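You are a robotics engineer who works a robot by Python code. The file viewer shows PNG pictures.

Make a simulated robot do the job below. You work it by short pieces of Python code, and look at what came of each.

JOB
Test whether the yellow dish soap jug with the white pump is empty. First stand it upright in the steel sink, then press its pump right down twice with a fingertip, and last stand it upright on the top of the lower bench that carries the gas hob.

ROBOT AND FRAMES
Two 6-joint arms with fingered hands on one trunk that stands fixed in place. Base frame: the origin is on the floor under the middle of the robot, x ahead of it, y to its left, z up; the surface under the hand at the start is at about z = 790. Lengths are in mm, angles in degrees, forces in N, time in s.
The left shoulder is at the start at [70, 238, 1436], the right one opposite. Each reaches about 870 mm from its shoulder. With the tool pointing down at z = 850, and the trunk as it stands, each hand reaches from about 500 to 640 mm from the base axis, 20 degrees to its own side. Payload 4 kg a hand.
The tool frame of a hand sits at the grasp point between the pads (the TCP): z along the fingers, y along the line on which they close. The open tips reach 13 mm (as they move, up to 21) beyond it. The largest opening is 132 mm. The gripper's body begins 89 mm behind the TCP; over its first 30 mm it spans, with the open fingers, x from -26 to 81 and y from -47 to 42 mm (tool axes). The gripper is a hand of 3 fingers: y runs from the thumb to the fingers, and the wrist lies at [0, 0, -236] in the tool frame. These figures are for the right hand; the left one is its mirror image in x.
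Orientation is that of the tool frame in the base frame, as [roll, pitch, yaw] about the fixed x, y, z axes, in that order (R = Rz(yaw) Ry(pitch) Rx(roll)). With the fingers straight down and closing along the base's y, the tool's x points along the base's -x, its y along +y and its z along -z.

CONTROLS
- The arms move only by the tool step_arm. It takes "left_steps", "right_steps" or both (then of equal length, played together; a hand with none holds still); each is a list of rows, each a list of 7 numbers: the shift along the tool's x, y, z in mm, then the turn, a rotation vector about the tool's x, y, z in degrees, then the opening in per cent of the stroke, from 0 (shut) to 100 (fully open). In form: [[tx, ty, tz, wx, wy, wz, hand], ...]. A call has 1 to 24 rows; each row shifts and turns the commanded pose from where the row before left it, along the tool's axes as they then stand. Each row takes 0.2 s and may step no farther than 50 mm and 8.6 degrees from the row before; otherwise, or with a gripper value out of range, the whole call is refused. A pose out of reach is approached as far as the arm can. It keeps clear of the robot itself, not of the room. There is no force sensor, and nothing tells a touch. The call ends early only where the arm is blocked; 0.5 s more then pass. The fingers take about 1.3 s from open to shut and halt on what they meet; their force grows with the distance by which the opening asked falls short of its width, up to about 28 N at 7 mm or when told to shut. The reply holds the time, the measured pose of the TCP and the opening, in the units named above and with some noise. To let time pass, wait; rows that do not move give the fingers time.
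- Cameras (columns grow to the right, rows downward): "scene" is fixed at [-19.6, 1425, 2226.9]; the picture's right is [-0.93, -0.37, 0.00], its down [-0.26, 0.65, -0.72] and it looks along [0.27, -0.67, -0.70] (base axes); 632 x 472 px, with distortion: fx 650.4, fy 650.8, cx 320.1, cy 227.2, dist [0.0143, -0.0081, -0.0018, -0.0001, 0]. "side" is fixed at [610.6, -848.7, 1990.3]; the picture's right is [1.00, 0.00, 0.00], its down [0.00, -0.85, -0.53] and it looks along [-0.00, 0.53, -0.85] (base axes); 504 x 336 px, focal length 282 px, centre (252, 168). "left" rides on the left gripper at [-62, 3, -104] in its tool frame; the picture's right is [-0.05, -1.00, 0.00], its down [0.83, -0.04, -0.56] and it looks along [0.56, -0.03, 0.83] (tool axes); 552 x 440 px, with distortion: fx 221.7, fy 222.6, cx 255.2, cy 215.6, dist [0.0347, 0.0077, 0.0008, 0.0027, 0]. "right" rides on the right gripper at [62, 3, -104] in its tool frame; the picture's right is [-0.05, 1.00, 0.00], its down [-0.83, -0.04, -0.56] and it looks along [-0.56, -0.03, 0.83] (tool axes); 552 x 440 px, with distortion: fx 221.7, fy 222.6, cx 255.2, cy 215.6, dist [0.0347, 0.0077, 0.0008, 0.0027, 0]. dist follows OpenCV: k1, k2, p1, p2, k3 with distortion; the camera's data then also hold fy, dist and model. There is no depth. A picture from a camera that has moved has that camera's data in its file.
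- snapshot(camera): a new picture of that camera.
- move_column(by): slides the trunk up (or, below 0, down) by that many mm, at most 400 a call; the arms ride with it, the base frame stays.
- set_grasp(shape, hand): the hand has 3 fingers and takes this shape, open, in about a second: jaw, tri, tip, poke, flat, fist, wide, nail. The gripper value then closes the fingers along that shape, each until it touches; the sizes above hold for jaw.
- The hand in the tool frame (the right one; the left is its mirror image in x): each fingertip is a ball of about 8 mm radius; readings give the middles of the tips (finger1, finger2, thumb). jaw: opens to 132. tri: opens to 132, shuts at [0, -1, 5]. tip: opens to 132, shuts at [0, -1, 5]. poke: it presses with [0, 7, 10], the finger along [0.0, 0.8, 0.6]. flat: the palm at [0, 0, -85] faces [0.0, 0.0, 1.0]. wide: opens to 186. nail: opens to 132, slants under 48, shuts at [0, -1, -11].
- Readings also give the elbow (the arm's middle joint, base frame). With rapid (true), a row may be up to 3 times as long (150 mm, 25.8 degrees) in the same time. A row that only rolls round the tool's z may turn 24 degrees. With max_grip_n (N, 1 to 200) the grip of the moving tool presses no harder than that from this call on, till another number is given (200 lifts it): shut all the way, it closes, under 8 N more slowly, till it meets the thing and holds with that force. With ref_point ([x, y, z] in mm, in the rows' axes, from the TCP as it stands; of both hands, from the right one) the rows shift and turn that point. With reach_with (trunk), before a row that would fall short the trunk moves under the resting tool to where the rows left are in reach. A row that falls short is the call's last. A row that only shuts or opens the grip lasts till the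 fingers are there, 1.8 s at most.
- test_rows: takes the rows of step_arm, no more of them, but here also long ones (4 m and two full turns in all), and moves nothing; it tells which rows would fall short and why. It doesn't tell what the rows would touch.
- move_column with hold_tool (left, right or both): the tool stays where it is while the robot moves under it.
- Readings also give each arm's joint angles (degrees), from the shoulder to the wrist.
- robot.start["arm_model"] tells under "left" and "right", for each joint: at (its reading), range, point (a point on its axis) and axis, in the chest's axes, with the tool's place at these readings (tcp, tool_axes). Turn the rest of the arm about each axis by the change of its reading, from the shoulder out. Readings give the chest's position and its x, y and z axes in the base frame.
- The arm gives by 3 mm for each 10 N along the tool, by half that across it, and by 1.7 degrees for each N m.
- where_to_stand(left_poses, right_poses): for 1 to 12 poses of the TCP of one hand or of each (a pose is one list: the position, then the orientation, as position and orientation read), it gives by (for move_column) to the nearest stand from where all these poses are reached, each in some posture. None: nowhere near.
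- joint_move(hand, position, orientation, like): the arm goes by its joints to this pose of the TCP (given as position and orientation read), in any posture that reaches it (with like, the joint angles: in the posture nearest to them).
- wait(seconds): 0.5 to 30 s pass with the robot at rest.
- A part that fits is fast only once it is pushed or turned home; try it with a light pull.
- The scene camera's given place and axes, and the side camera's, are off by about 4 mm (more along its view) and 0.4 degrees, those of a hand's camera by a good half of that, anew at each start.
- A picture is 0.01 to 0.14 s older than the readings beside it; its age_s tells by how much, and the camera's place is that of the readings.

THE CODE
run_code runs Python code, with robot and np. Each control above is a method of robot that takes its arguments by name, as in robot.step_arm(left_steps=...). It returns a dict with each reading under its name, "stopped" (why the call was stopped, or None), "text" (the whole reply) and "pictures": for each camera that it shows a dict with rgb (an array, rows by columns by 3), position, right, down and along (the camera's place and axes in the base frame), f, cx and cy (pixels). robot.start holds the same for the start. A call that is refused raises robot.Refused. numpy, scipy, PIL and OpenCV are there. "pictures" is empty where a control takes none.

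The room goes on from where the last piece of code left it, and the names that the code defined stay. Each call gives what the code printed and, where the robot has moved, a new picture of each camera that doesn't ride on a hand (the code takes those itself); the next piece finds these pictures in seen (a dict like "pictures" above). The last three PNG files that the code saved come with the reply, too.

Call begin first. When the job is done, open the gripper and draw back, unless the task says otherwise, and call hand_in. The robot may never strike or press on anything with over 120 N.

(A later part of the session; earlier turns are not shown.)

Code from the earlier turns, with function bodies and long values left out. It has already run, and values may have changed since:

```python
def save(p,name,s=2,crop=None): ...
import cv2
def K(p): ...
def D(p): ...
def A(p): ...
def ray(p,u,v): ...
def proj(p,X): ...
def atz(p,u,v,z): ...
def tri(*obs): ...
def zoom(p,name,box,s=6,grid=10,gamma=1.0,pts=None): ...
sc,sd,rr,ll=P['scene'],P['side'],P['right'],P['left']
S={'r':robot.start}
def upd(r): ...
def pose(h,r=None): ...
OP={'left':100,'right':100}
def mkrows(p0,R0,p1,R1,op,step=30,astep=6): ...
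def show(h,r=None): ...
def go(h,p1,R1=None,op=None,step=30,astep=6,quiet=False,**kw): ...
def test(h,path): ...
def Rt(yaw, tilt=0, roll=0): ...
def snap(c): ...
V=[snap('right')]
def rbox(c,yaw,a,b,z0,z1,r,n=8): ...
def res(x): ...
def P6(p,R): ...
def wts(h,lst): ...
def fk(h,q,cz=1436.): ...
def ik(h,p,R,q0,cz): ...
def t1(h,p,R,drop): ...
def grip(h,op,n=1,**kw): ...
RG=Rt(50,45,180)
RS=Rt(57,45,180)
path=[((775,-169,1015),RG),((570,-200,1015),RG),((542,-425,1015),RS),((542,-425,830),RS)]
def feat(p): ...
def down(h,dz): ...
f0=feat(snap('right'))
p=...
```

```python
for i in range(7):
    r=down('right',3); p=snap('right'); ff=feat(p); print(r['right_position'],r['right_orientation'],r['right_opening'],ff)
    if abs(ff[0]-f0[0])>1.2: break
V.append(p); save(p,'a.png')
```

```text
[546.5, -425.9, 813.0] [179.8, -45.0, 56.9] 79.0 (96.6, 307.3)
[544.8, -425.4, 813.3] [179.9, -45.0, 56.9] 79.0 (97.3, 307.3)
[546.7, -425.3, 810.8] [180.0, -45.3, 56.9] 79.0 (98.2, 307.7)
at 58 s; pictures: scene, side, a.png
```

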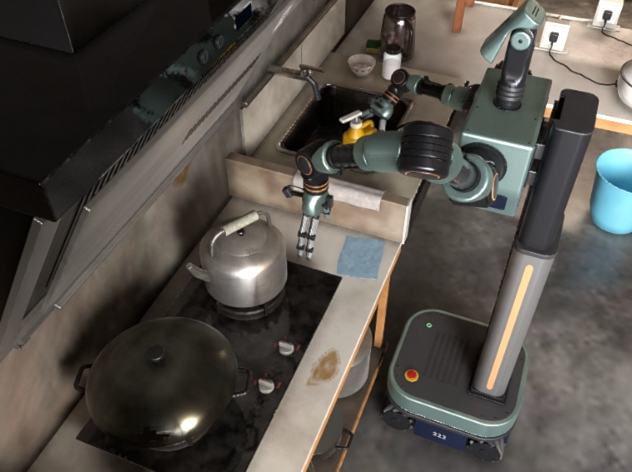

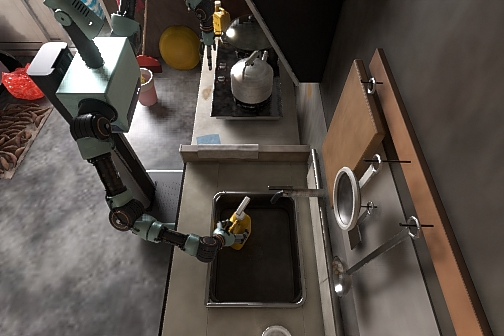

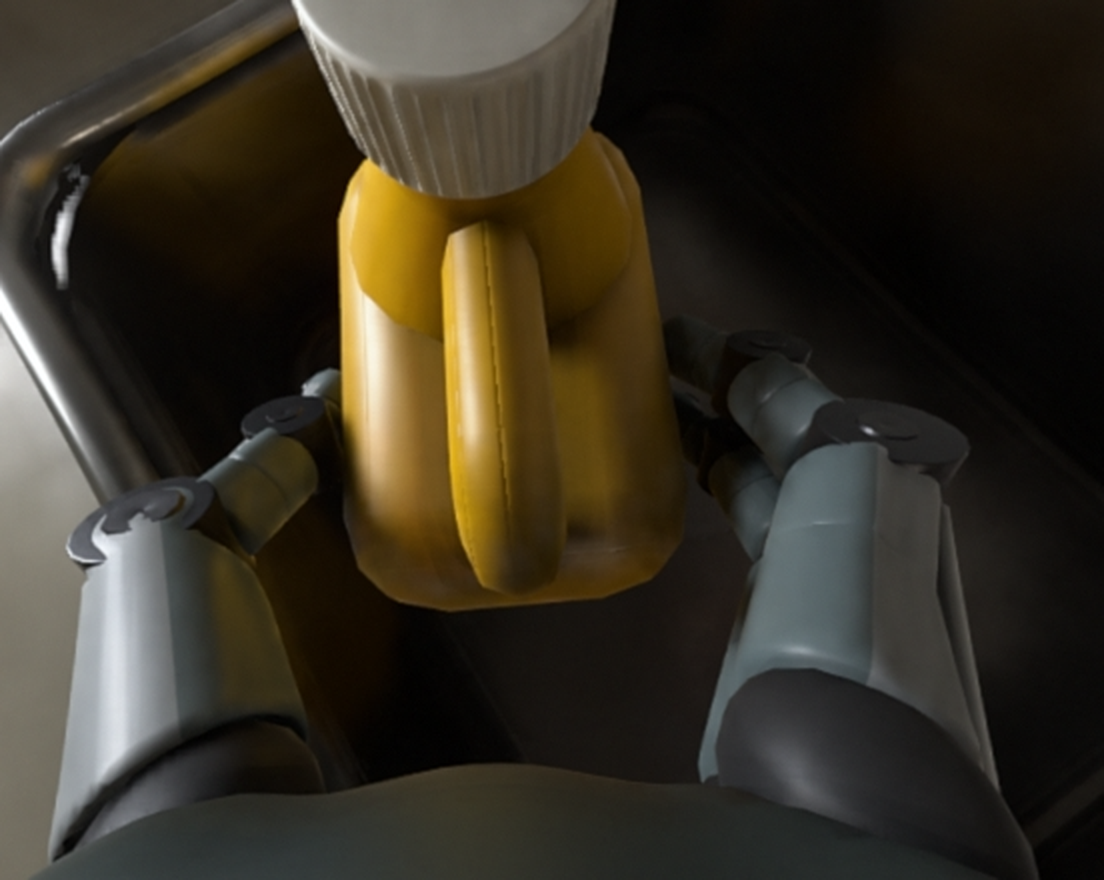

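```python
pS,RSm=pose('right')
grip('right',72,1); grip('right',95,2)
p=snap('right'); print(feat(p)); save(p,'a.png'); V.append(p)
go('right',pS+[-12,-18,50],RS,step=10)
V.append(snap('right'))
go('right',pS+[-30,-45,160],RS,step=20)
V.append(snap('right')); save(V[-1],'b.png')
```

```text
right [545.8, -426.7, 807.3] [179.5, -45.2, 57.1] open 98.1 q [15.0, 42.0, 0.0, 62.9, 85.5, -74.9, 6.7] elbow [163.4, -452.8, 1029.3] chest z 1251.4 stopped None
[[12.6, 54.9, 5.1], [-12.0, 58.5, 5.4], [0.5, -56.8, 4.4]]
right [545.3, -426.8, 807.5] [179.8, -45.1, 57.3] open 127.6 q [15.1, 42.0, 0.0, 62.8, 85.4, -75.2, 6.6] elbow [163.4, -452.8, 1029.3] chest z 1251.4 stopped None
[[11.7, 71.1, 5.3], [-12.2, 73.9, 5.1], [0.6, -71.6, 4.2]]
(89.7, 307.1)
right [535.2, -441.9, 860.9] [179.9, -45.0, 57.0] open 126.3 q [11.8, 49.6, 0.0, 70.9, 91.9, -76.2, 12.7] elbow [142.1, -482.4, 1053.8] chest z 1251.4 stopped None
right [515.8, -470.8, 973.1] [179.8, -45.0, 57.0] open 126.3 q [7.2, 67.7, 0.0, 80.4, 108.6, -75.5, 19.9] elbow [115.1, -531.2, 1133.2] chest z 1251.4 stopped None
at 65 s; pictures: scene, side, a.png, b.png
```

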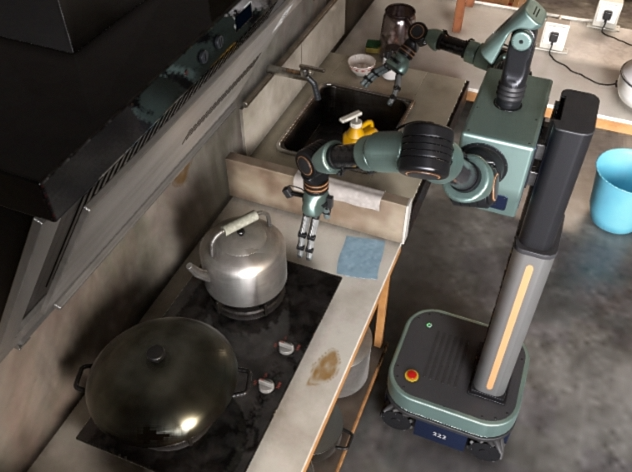

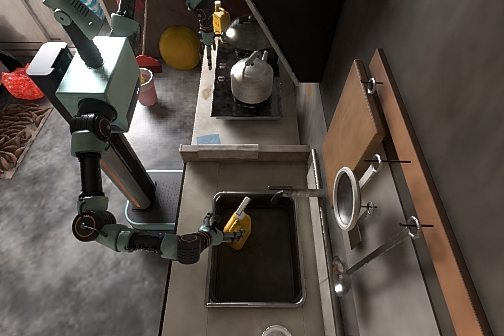

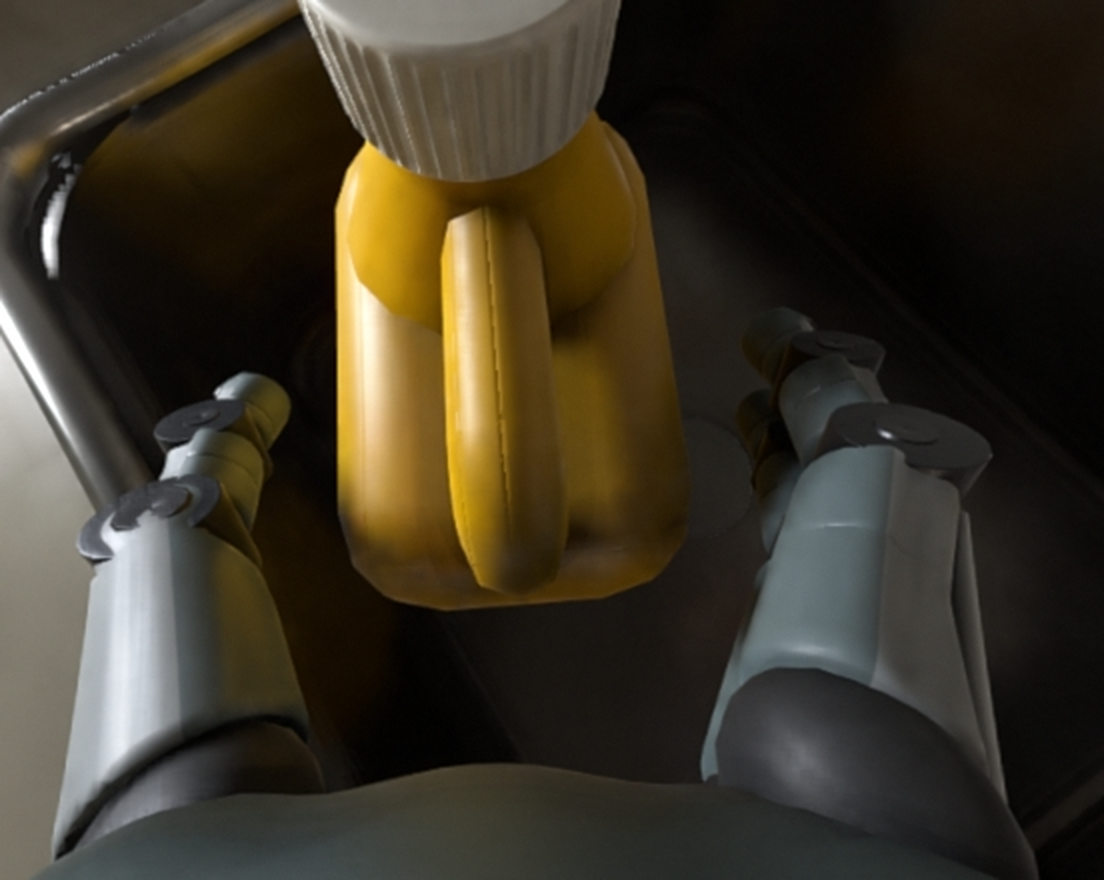

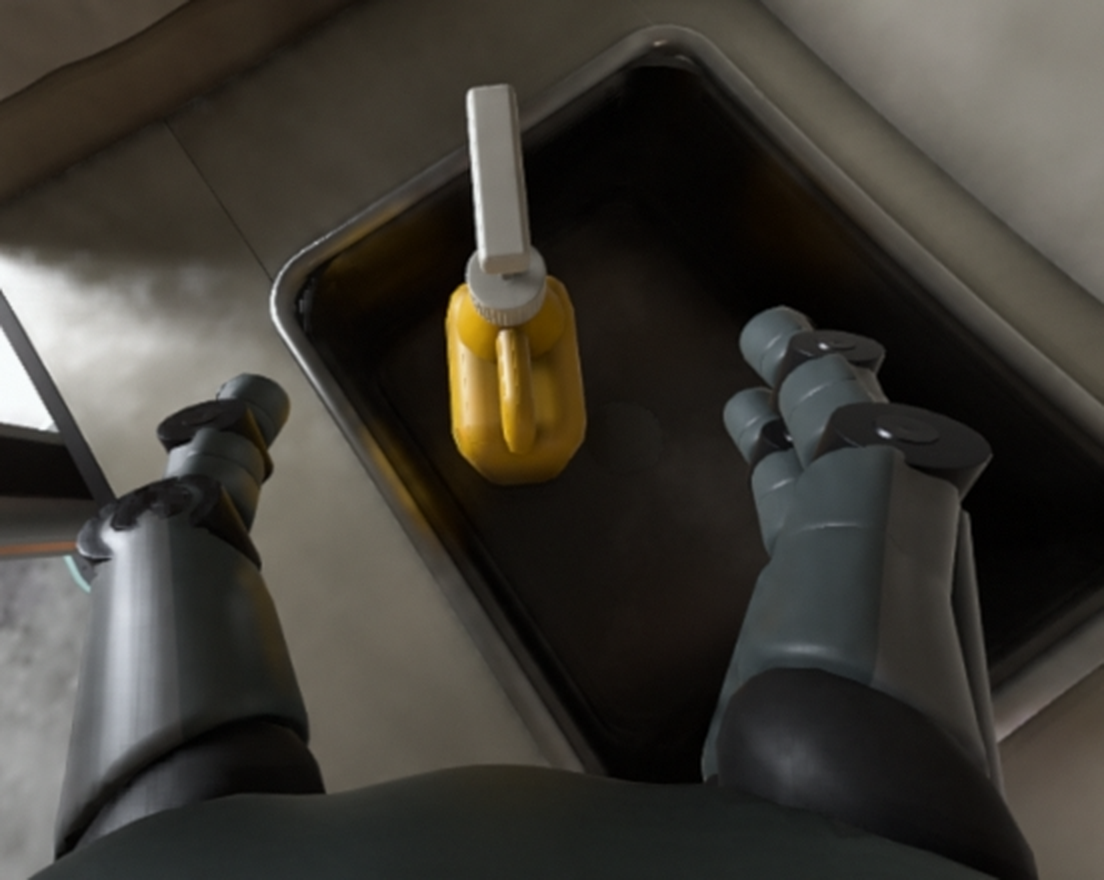

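```python
go('right',(520,-450,1010),Rt(40,35,180))
r=upd(robot.move_column(by=130,hold_tool='right')); show('right')
V.append(snap('right')); vA=V[-1]
r=upd(robot.set_grasp(shape='poke',hand='right')); print(r['text'])
save(snap('right'),'a.png')
zoom(snap('scene'),'c.png',(320,20,430,150),7,gamma=.7)
```

```text
right [522.5, -449.5, 1008.3] [-179.8, -35.0, 39.6] open 126.3 q [-0.4, 81.4, 0.0, 98.8, 101.3, -61.4, 54.0] elbow [98.8, -556.1, 1203.2] chest z 1251.4 stopped None
right [520.2, -450.4, 1007.6] [-179.8, -35.0, 39.8] open 126.3 q [-0.1, 59.3, 0.0, 90.5, 83.3, -63.8, 44.9] elbow [100.3, -513.3, 1217.7] chest z 1381.1 stopped None
clock: 70.1
left_position: [411.9, 362.1, 1211.5]
left_orientation: [-179.9, -0.2, 180.0]
left_opening: 131.7
left_shape: jaw
left_fingertips: [[-12.2, 73.9, 5.7], [12.3, 74.5, 5.1], [0.3, -74.6, 4.1]]
left_joint angles: [-12.3, 138.1, 0.0, 120.6, -51.5, 56.3, -66.0]
left_elbow: [151.4, 454.3, 1608.3]
right_position: [520.2, -450.2, 1008.1]
right_orientation: [-179.8, -35.0, 39.7]
right_opening: 0.1
right_shape: poke
right_fingertips: [[12.3, 16.2, -18.0], [-12.2, 16.1, -17.9], [0.6, 26.7, -14.1]]
right_joint angles: [-0.1, 59.4, 0.0, 90.6, 83.4, -63.8, 45.0]
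right_elbow: [100.1, -514.9, 1218.5]
trunk travel left (down, up): [-827.0, 113.0]
chest position: [3.2, -1.5, 1381.1]
chest axes: [[1.0, 0.0, -0.0019], [0.0, 1.0, 0.0004], [0.0019, -0.0004, 1.0]]
at 70 s; pictures: scene, side, a.png, c.png
```

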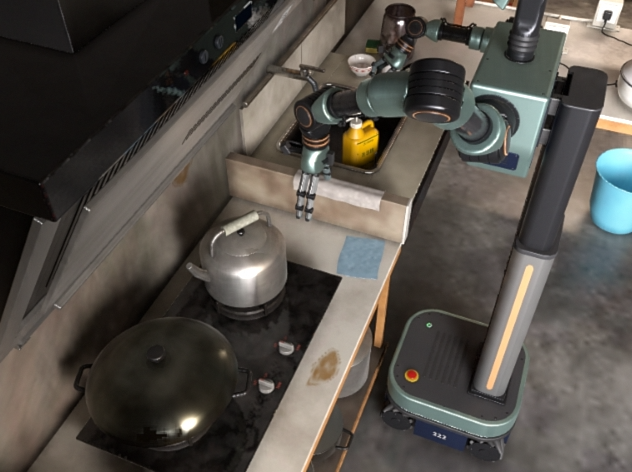

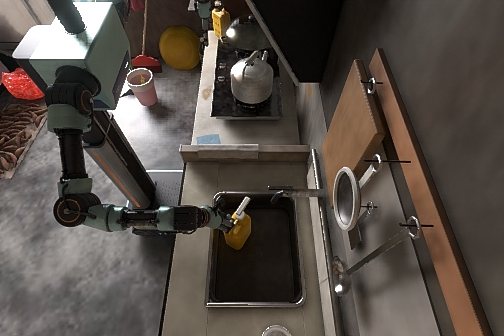

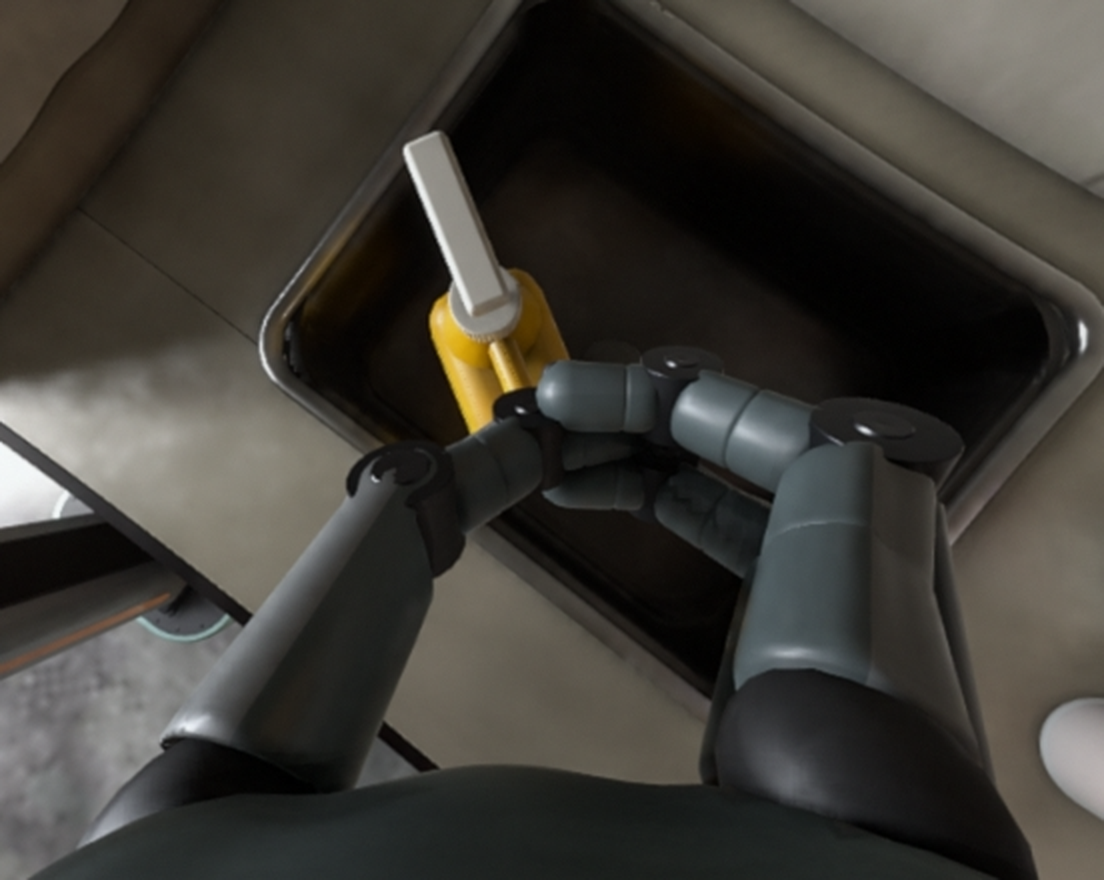

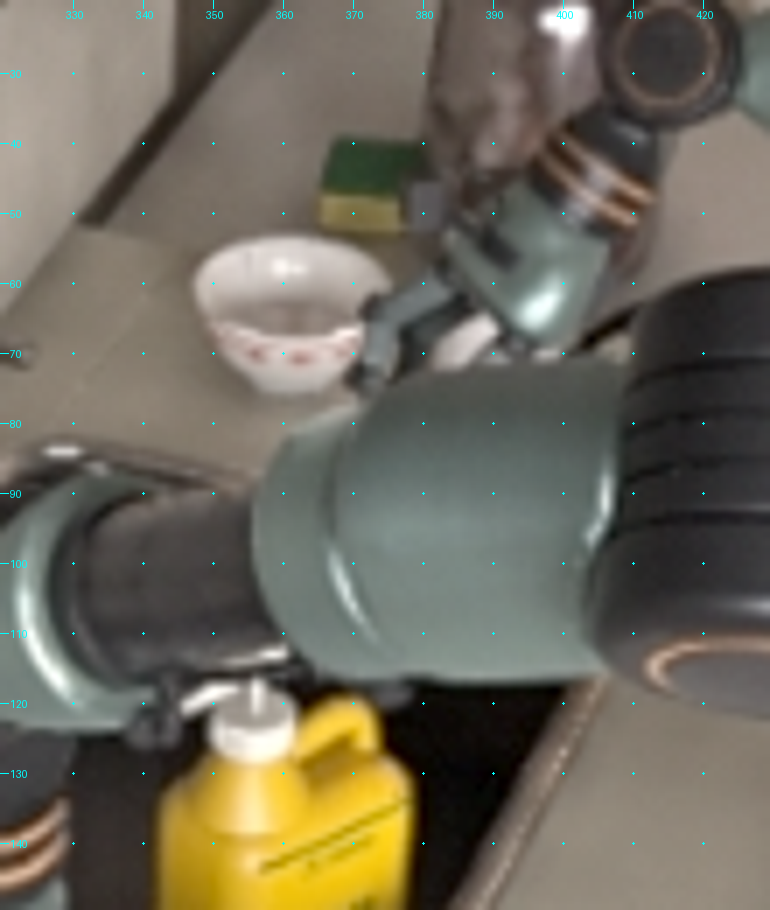

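```python
r=upd(robot.wait(seconds=1.5)); print(r['right_fingertips'],r['right_opening'])
save(snap('right'),'a.png')
grip('right',100,2)
save(snap('right'),'b.png')
```

```text
[[12.2, 16.6, -19.7], [-11.6, 15.7, -20.8], [0.6, 28.2, -15.8]] 0.1
right [520.2, -450.2, 1008.1] [-179.8, -35.0, 39.7] open 0.1 q [-0.1, 59.4, 0.0, 90.6, 83.4, -63.8, 45.0] elbow [100.1, -514.9, 1218.5] chest z 1381.1 stopped None
[[12.2, 16.6, -19.7], [-11.6, 15.7, -20.8], [0.6, 28.2, -15.8]]
at 72 s; pictures: scene, side, a.png, b.png
```

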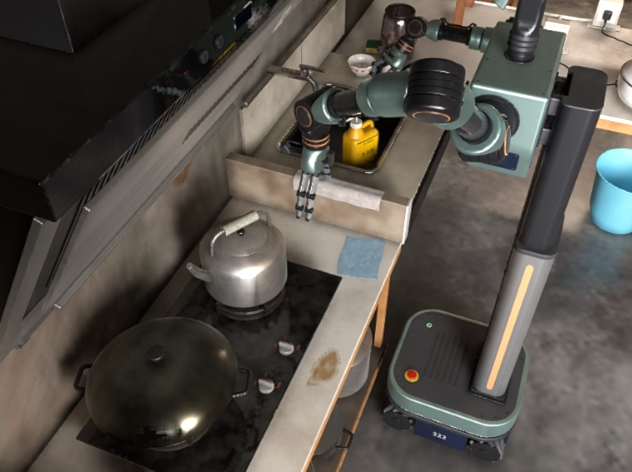

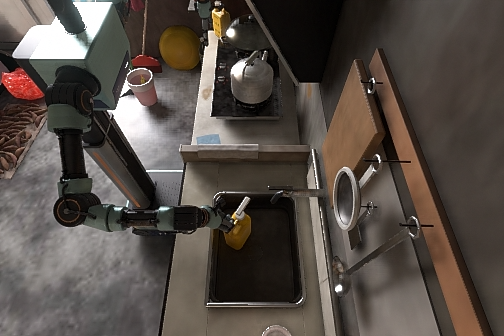

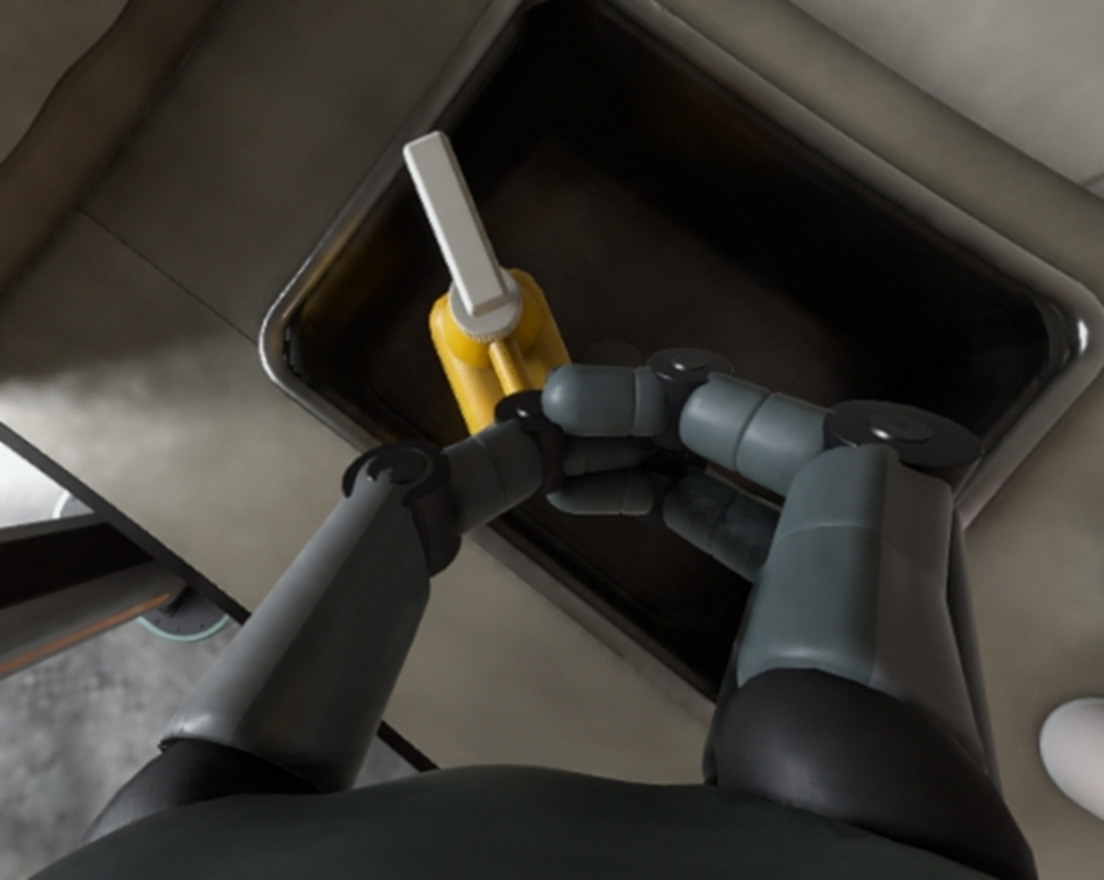

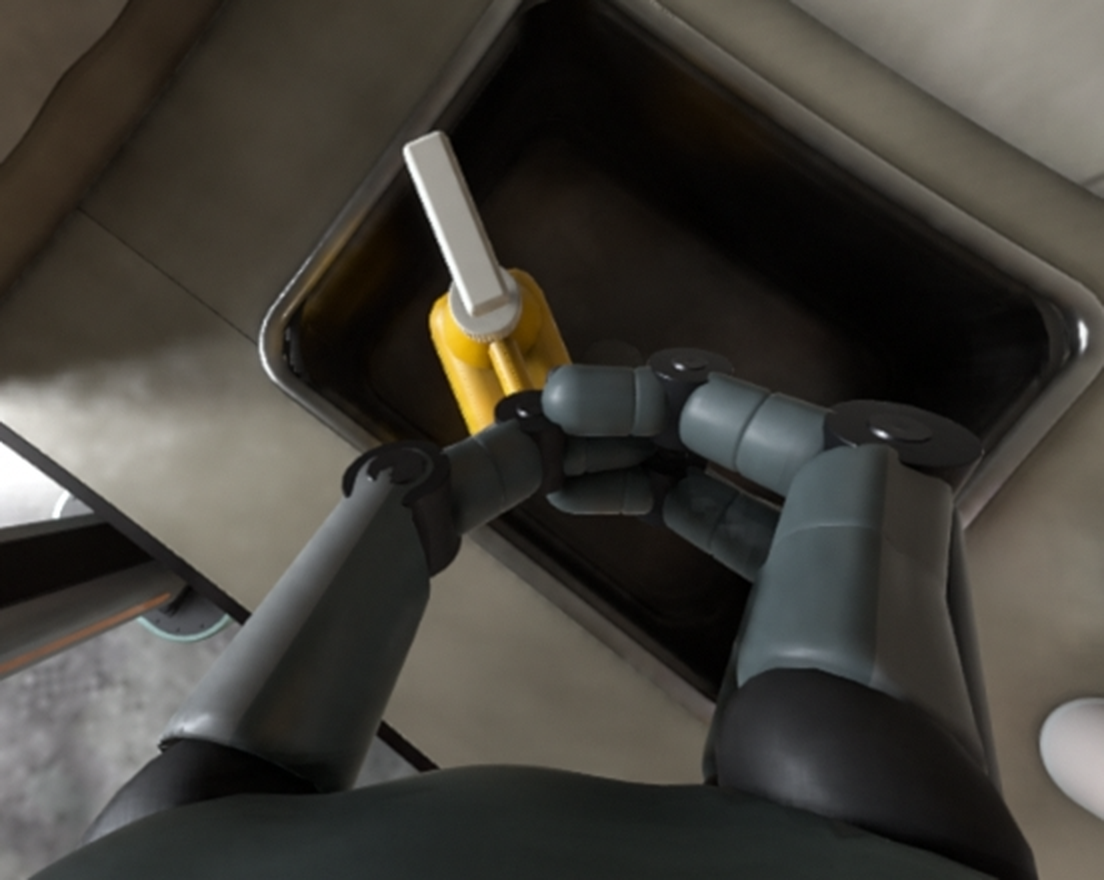

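```python
def shape(s,h='right',w=1.0):
    r=upd(robot.set_grasp(shape=s,hand=h)); a=r[h+'_fingertips']
    r=upd(robot.wait(seconds=w)); print(s,a,'->',r[h+'_fingertips'],r[h+'_opening'],r['stopped'])
shape('jaw'); shape('fist'); save(snap('right'),'a.png'); shape('poke'); save(snap('right'),'b.png')
```

```text
jaw [[12.1, 71.4, 5.8], [-12.0, 71.5, 5.4], [-0.1, -68.7, 7.2]] -> [[12.3, 73.6, 5.3], [-12.2, 73.9, 5.1], [0.4, -74.8, 4.1]] 131.6 None
fist [[12.2, -33.6, -75.2], [-11.7, -35.1, -74.6], [-0.5, 9.1, -4.6]] -> [[12.0, -34.4, -76.7], [-11.3, -35.5, -75.0], [0.6, 8.0, -5.8]] 0.0 None
poke [[11.7, -15.1, -42.9], [-11.5, -15.3, -43.6], [-0.1, 42.9, -20.6]] -> [[11.2, -14.0, -42.5], [-11.5, -14.0, -42.9], [-0.5, 42.4, -22.2]] 0.0 None
at 79 s; pictures: scene, side, a.png, b.png
```

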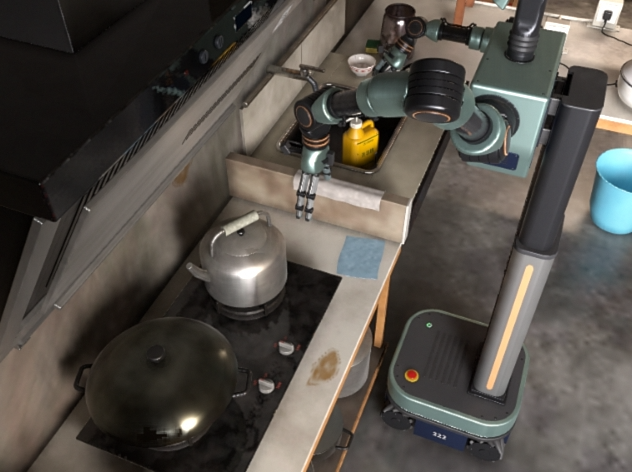

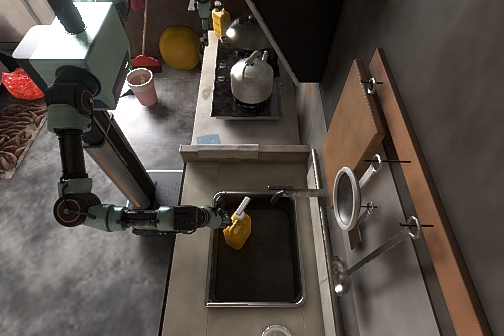

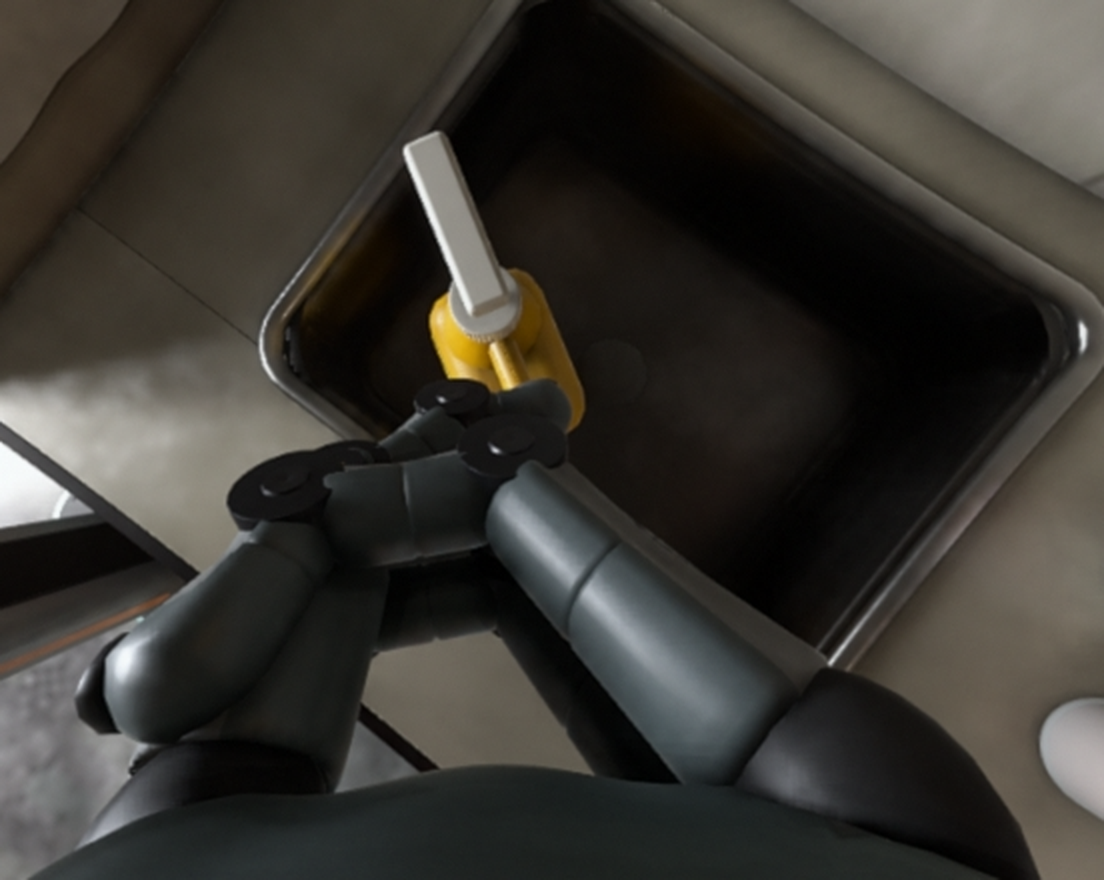

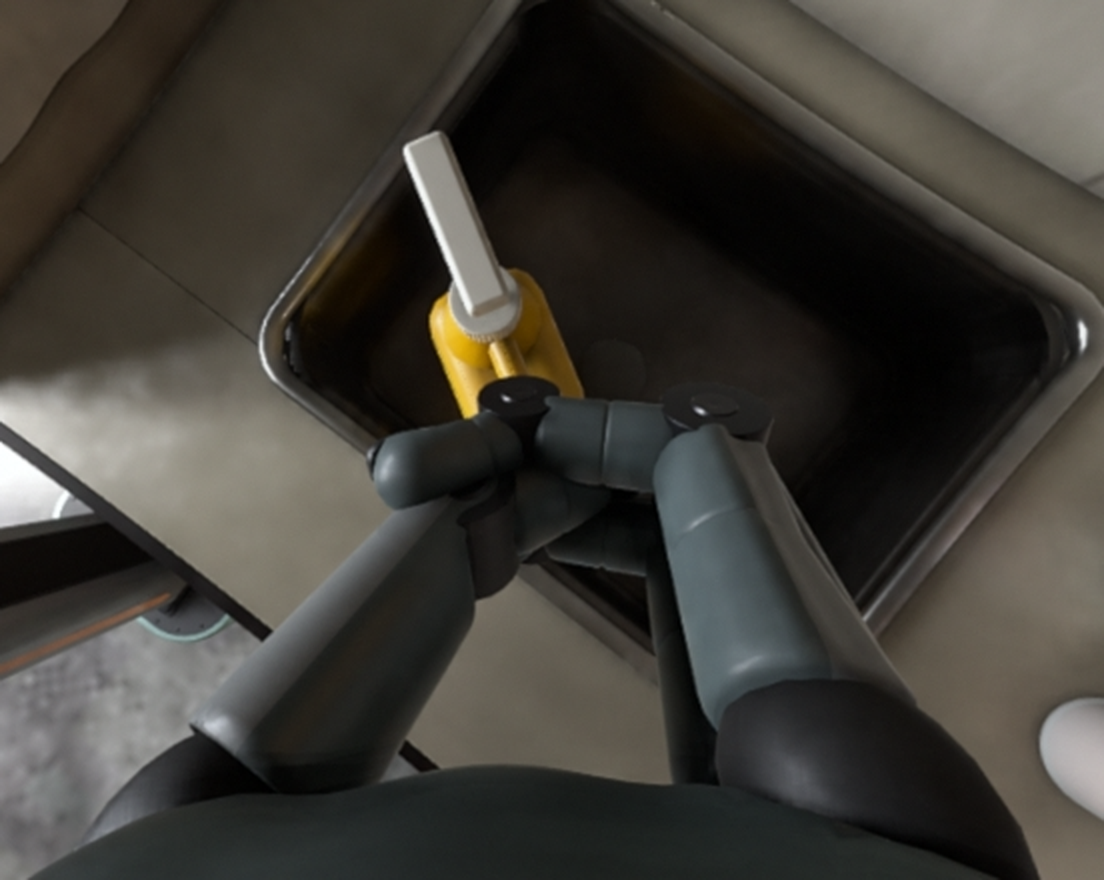

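```python
shape('jaw'); shape('flat'); save(snap('right'),'a.png'); shape('poke'); save(snap('right'),'b.png')
```

```text
jaw [[12.3, 64.4, 9.0], [-12.0, 66.0, 9.4], [0.1, -61.3, 8.4]] -> [[11.7, 73.9, 5.9], [-11.4, 73.5, 4.1], [-0.4, -74.8, 4.1]] 131.5 None
flat [[11.6, 25.0, 15.5], [-11.9, 23.5, 15.9], [0.5, 23.3, 0.4]] -> [[11.7, 25.7, 16.4], [-11.9, 23.5, 15.9], [0.5, 23.3, 0.4]] 0.0 None
poke [[12.4, 15.3, -18.9], [-12.2, 15.7, -19.1], [0.0, 26.8, -14.5]] -> [[12.0, 16.3, -21.2], [-12.3, 17.3, -21.1], [0.0, 28.0, -17.1]] 0.0 None
at 85 s; pictures: scene, side, a.png, b.png
```

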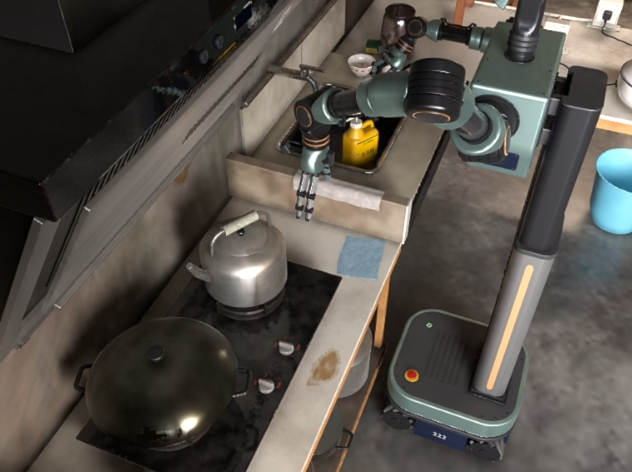

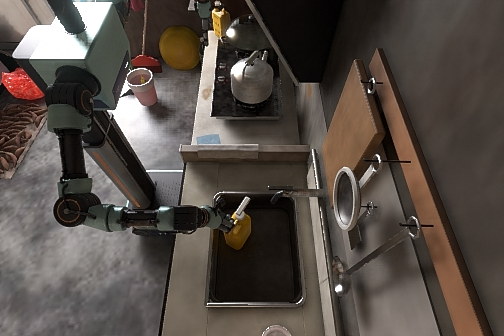

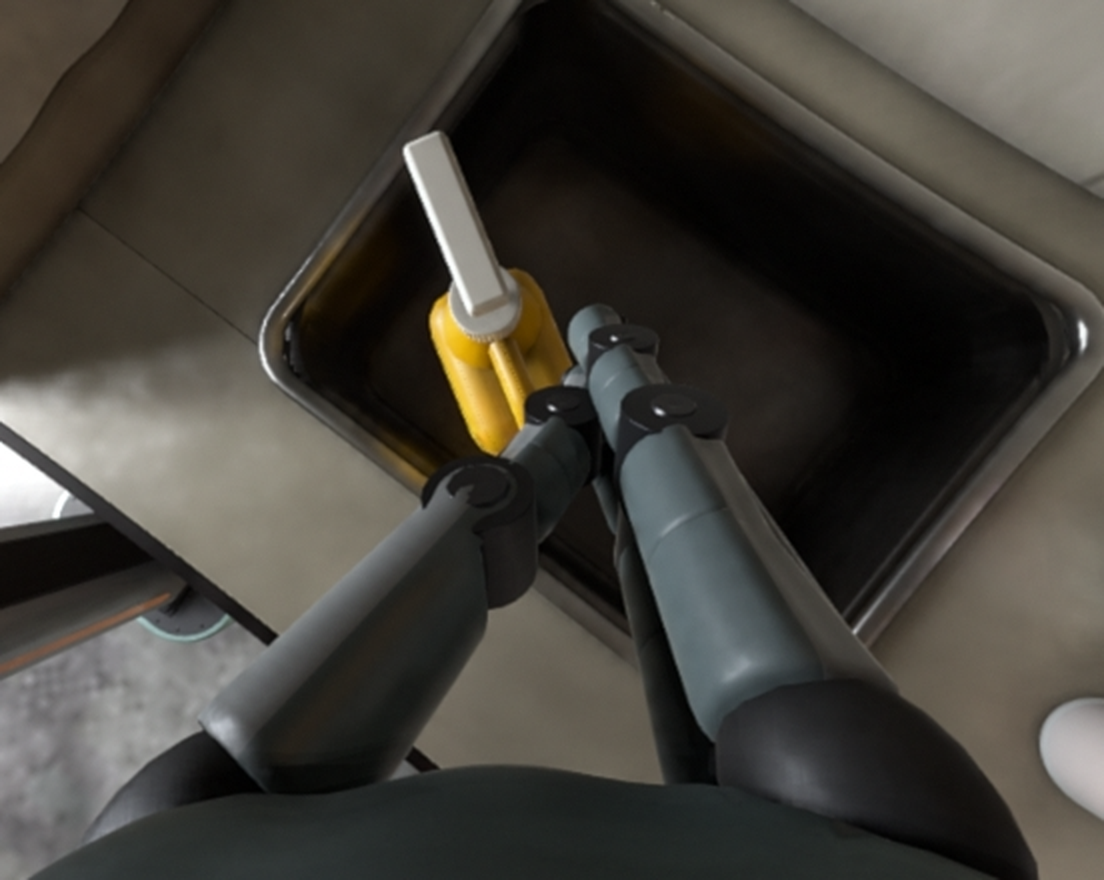

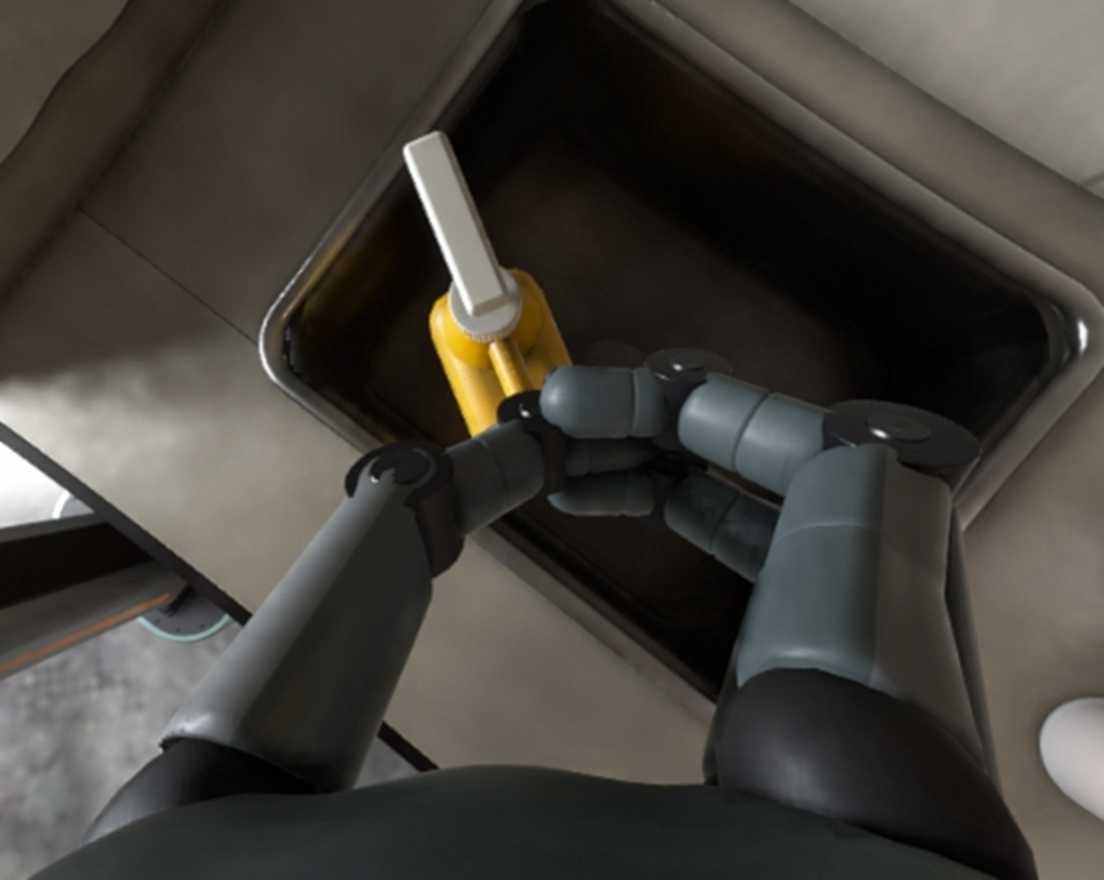

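```python
shape('jaw'); OP['right']=100
grip('right',65,1)
RP=Rt(-30,0,180)
path=[((525,-455,1020),Rt(10,15,180)),((535,-445,1000),RP),((535,-445,900),RP)]
test('right',path)
for p,R in path: print(ik('right',p,R,S['r']['right_joint angles'],1381))
for p,R in path[:2]: go('right',p,R)
vB=snap('right'); save(vB,'a.png')
zoom(vA,'b.png',(190,50,290,190),8,gamma=.9)
zoom(V[-2],'c.png',(200,30,300,180),7,gamma=.9)
```

```text
jaw [[12.1, 72.1, 6.3], [-12.0, 71.9, 5.3], [-0.4, -69.8, 7.2]] -> [[12.0, 74.3, 5.4], [-12.0, 73.8, 5.9], [-0.2, -75.2, 3.3]] 132.1 None
right [520.5, -449.8, 1008.3] [-179.7, -35.0, 39.7] open 84.7 q [-0.1, 59.4, 0.0, 90.6, 83.4, -63.8, 45.0] elbow [100.1, -514.9, 1218.5] chest z 1381.1 stopped None
[[11.6, 50.5, 4.7], [-12.6, 50.3, 5.9], [0.2, -51.4, 4.9]]
every row is in reach
right fingertips at the last pose, as now bent (base frame): [[521.0, -495.0, 895.0], [500.0, -483.0, 894.0], [561.0, -400.0, 895.0]]
(array([ 15.,  45.,   0.,  95.,  47., -93.,  84.]), 0.0, [[158.0, -463.0, 1169.0], [465.0, -466.0, 1248.0]])
(array([  29.,   30.,    0.,   79.,   28., -110.,  114.]), 0.0, [[232.0, -400.0, 1155.0], [535.0, -445.0, 1236.0]])
(array([ 26.,  26.,   0.,  67.,  23., -95., 110.]), 0.0, [[225.0, -378.0, 1136.0], [535.0, -445.0, 1136.0]])
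right [525.1, -455.2, 1021.5] [-180.0, -14.9, 9.7] open 84.7 q [14.6, 45.3, 0.0, 95.5, 47.9, -93.5, 84.6] elbow [155.1, -465.3, 1169.9] chest z 1380.6 stopped None
right [535.4, -444.1, 998.8] [179.9, -0.1, -29.8] open 84.7 q [28.8, 30.7, 0.0, 79.8, 28.2, -109.8, 114.1] elbow [228.6, -401.0, 1158.2] chest z 1380.6 stopped None
at 92 s; pictures: scene, side, a.png, b.png, c.png
```

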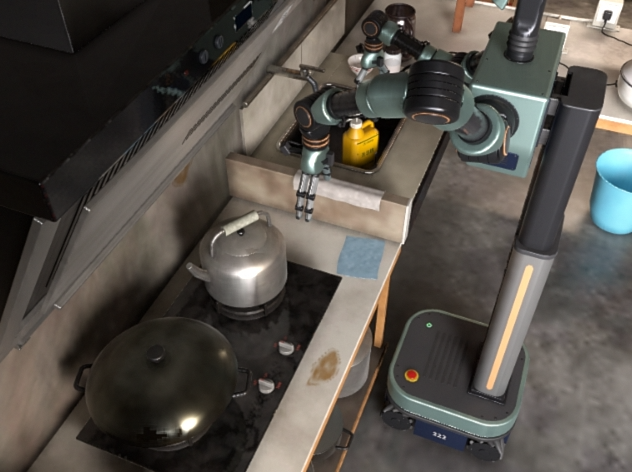

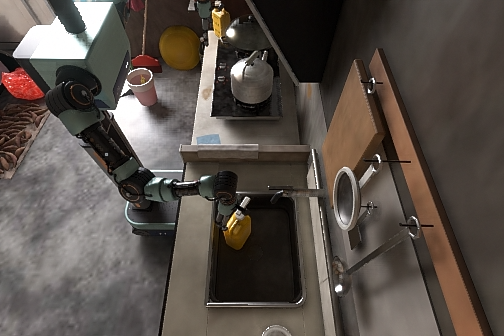

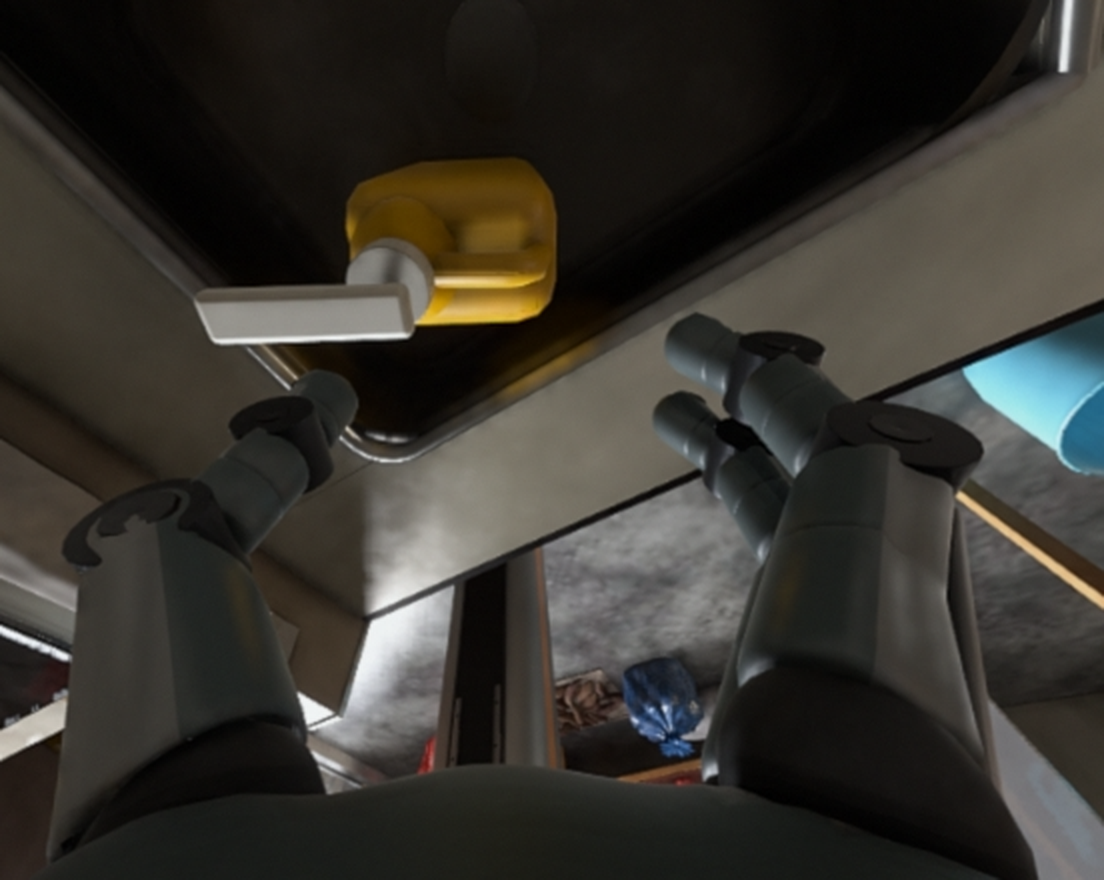

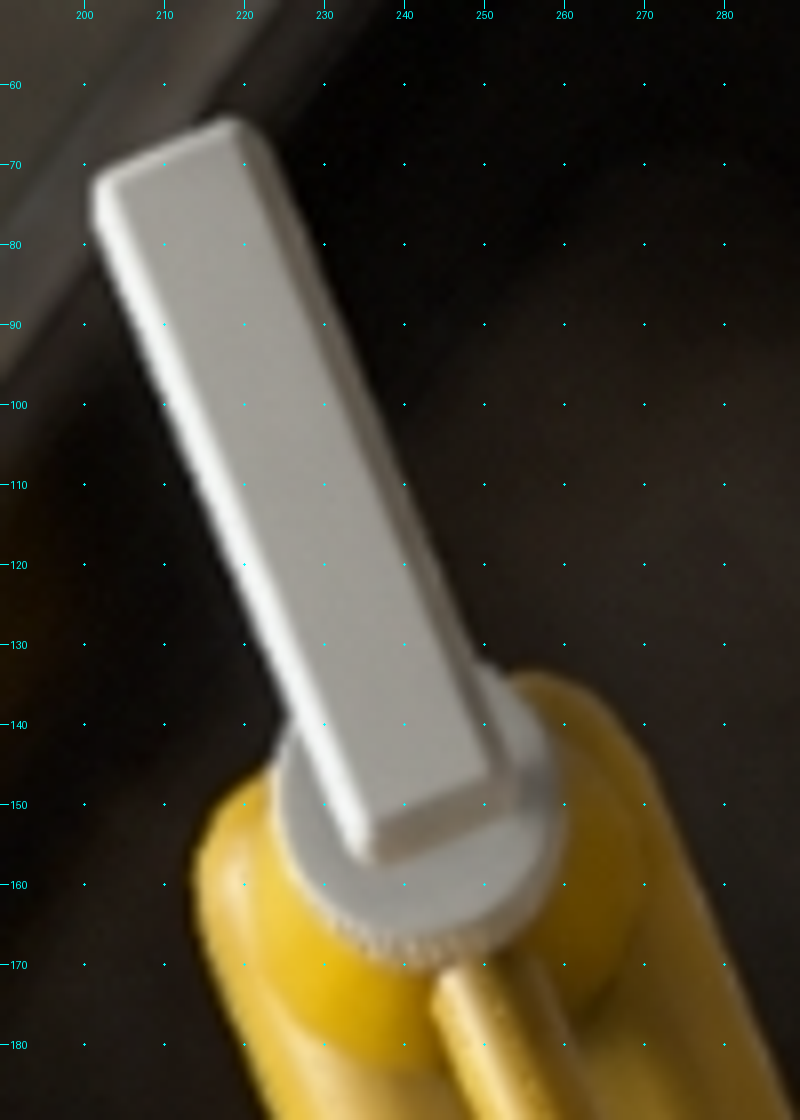

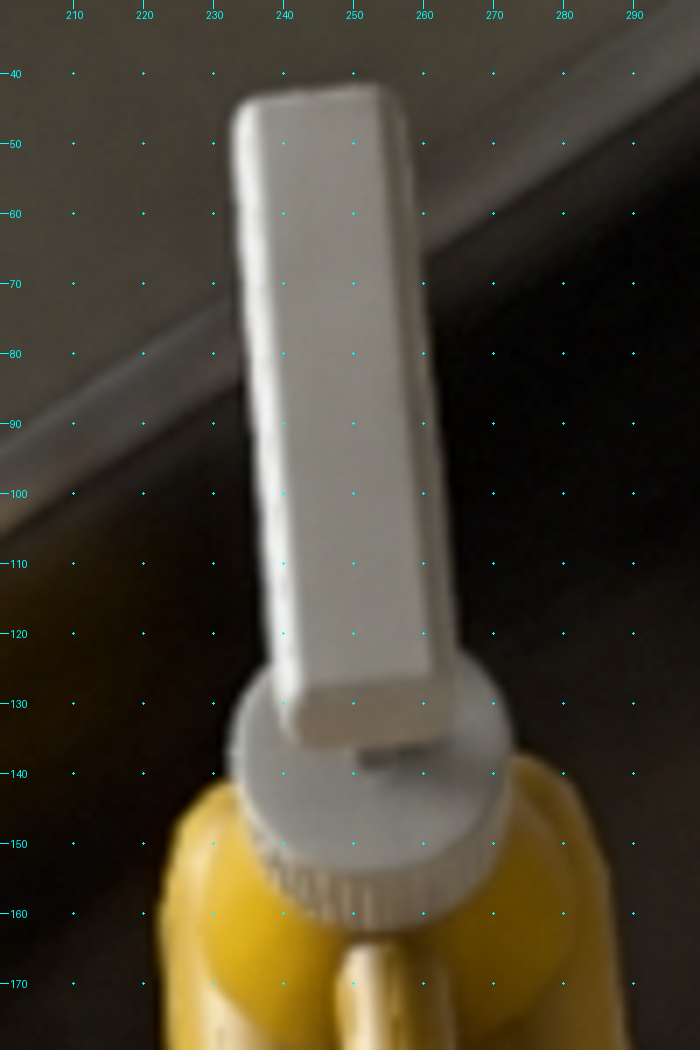

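```python
zoom(vB,'a.png',(85,100,235,190),7,gamma=.9)
vC=V[-2]
print('back mid',tri((vA,243,149),(vC,251.5,126.5),(vB,202,157)))
print('tip mid',tri((vA,211,69),(vC,245,43),(vB,104,161)))
print('cap',tri((vA,242,149.5),(vC,252.5,137),(vB,194.5,141)))
```

```text
back mid (array([ 558.7, -403.4,  921.3]), [0.4, 2.0, 1.8])
tip mid (array([ 600.1, -333.2,  922.2]), [0.8, 1.4, 0.9])
cap (array([ 567.5, -390. ,  876.5]), [1.5, 3.1, 2.4])
at 92 s; pictures: a.png
```

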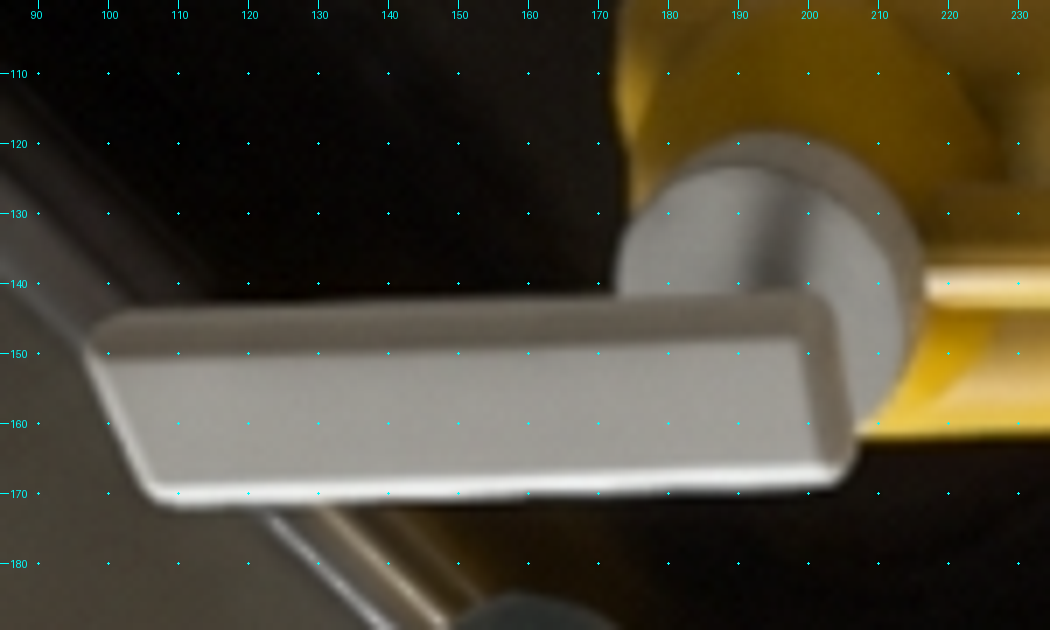

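```python
def tips(h='right'):
    p,R=pose(h); return np.array(S['r'][h+'_fingertips'])@R.T+p
go('right',(540.6,-435,965),RP,step=12,quiet=True)
go('right',(540.6,-435,947),RP,step=6)
print(tips().round(1))
vD=snap('right'); th=tips()[2]
zoom(vD,'a.png',(30,100,260,260),5,gamma=.9,pts=[th,[th[0],th[1],923],[566.3,-390.5,923],[558.7,-403.4,921.3],[600.1,-333.2,922.2],[566.3,-390.5,885]])
zoom(snap('side'),'b.png',(200,165,300,265),8,gamma=.7)
```

```text
right [541.5, -434.9, 947.1] [-179.9, 0.4, -30.5] open 84.7 q [27.9, 26.8, 0.0, 73.1, 24.4, -102.8, 112.8] elbow [231.7, -381.0, 1142.6] chest z 1380.6 stopped None
[[ 525.8 -484.3  942.2]
 [ 505.1 -471.8  941.2]
 [ 567.7 -390.7  942.3]]
at 94 s; pictures: scene, side, a.png, b.png
```

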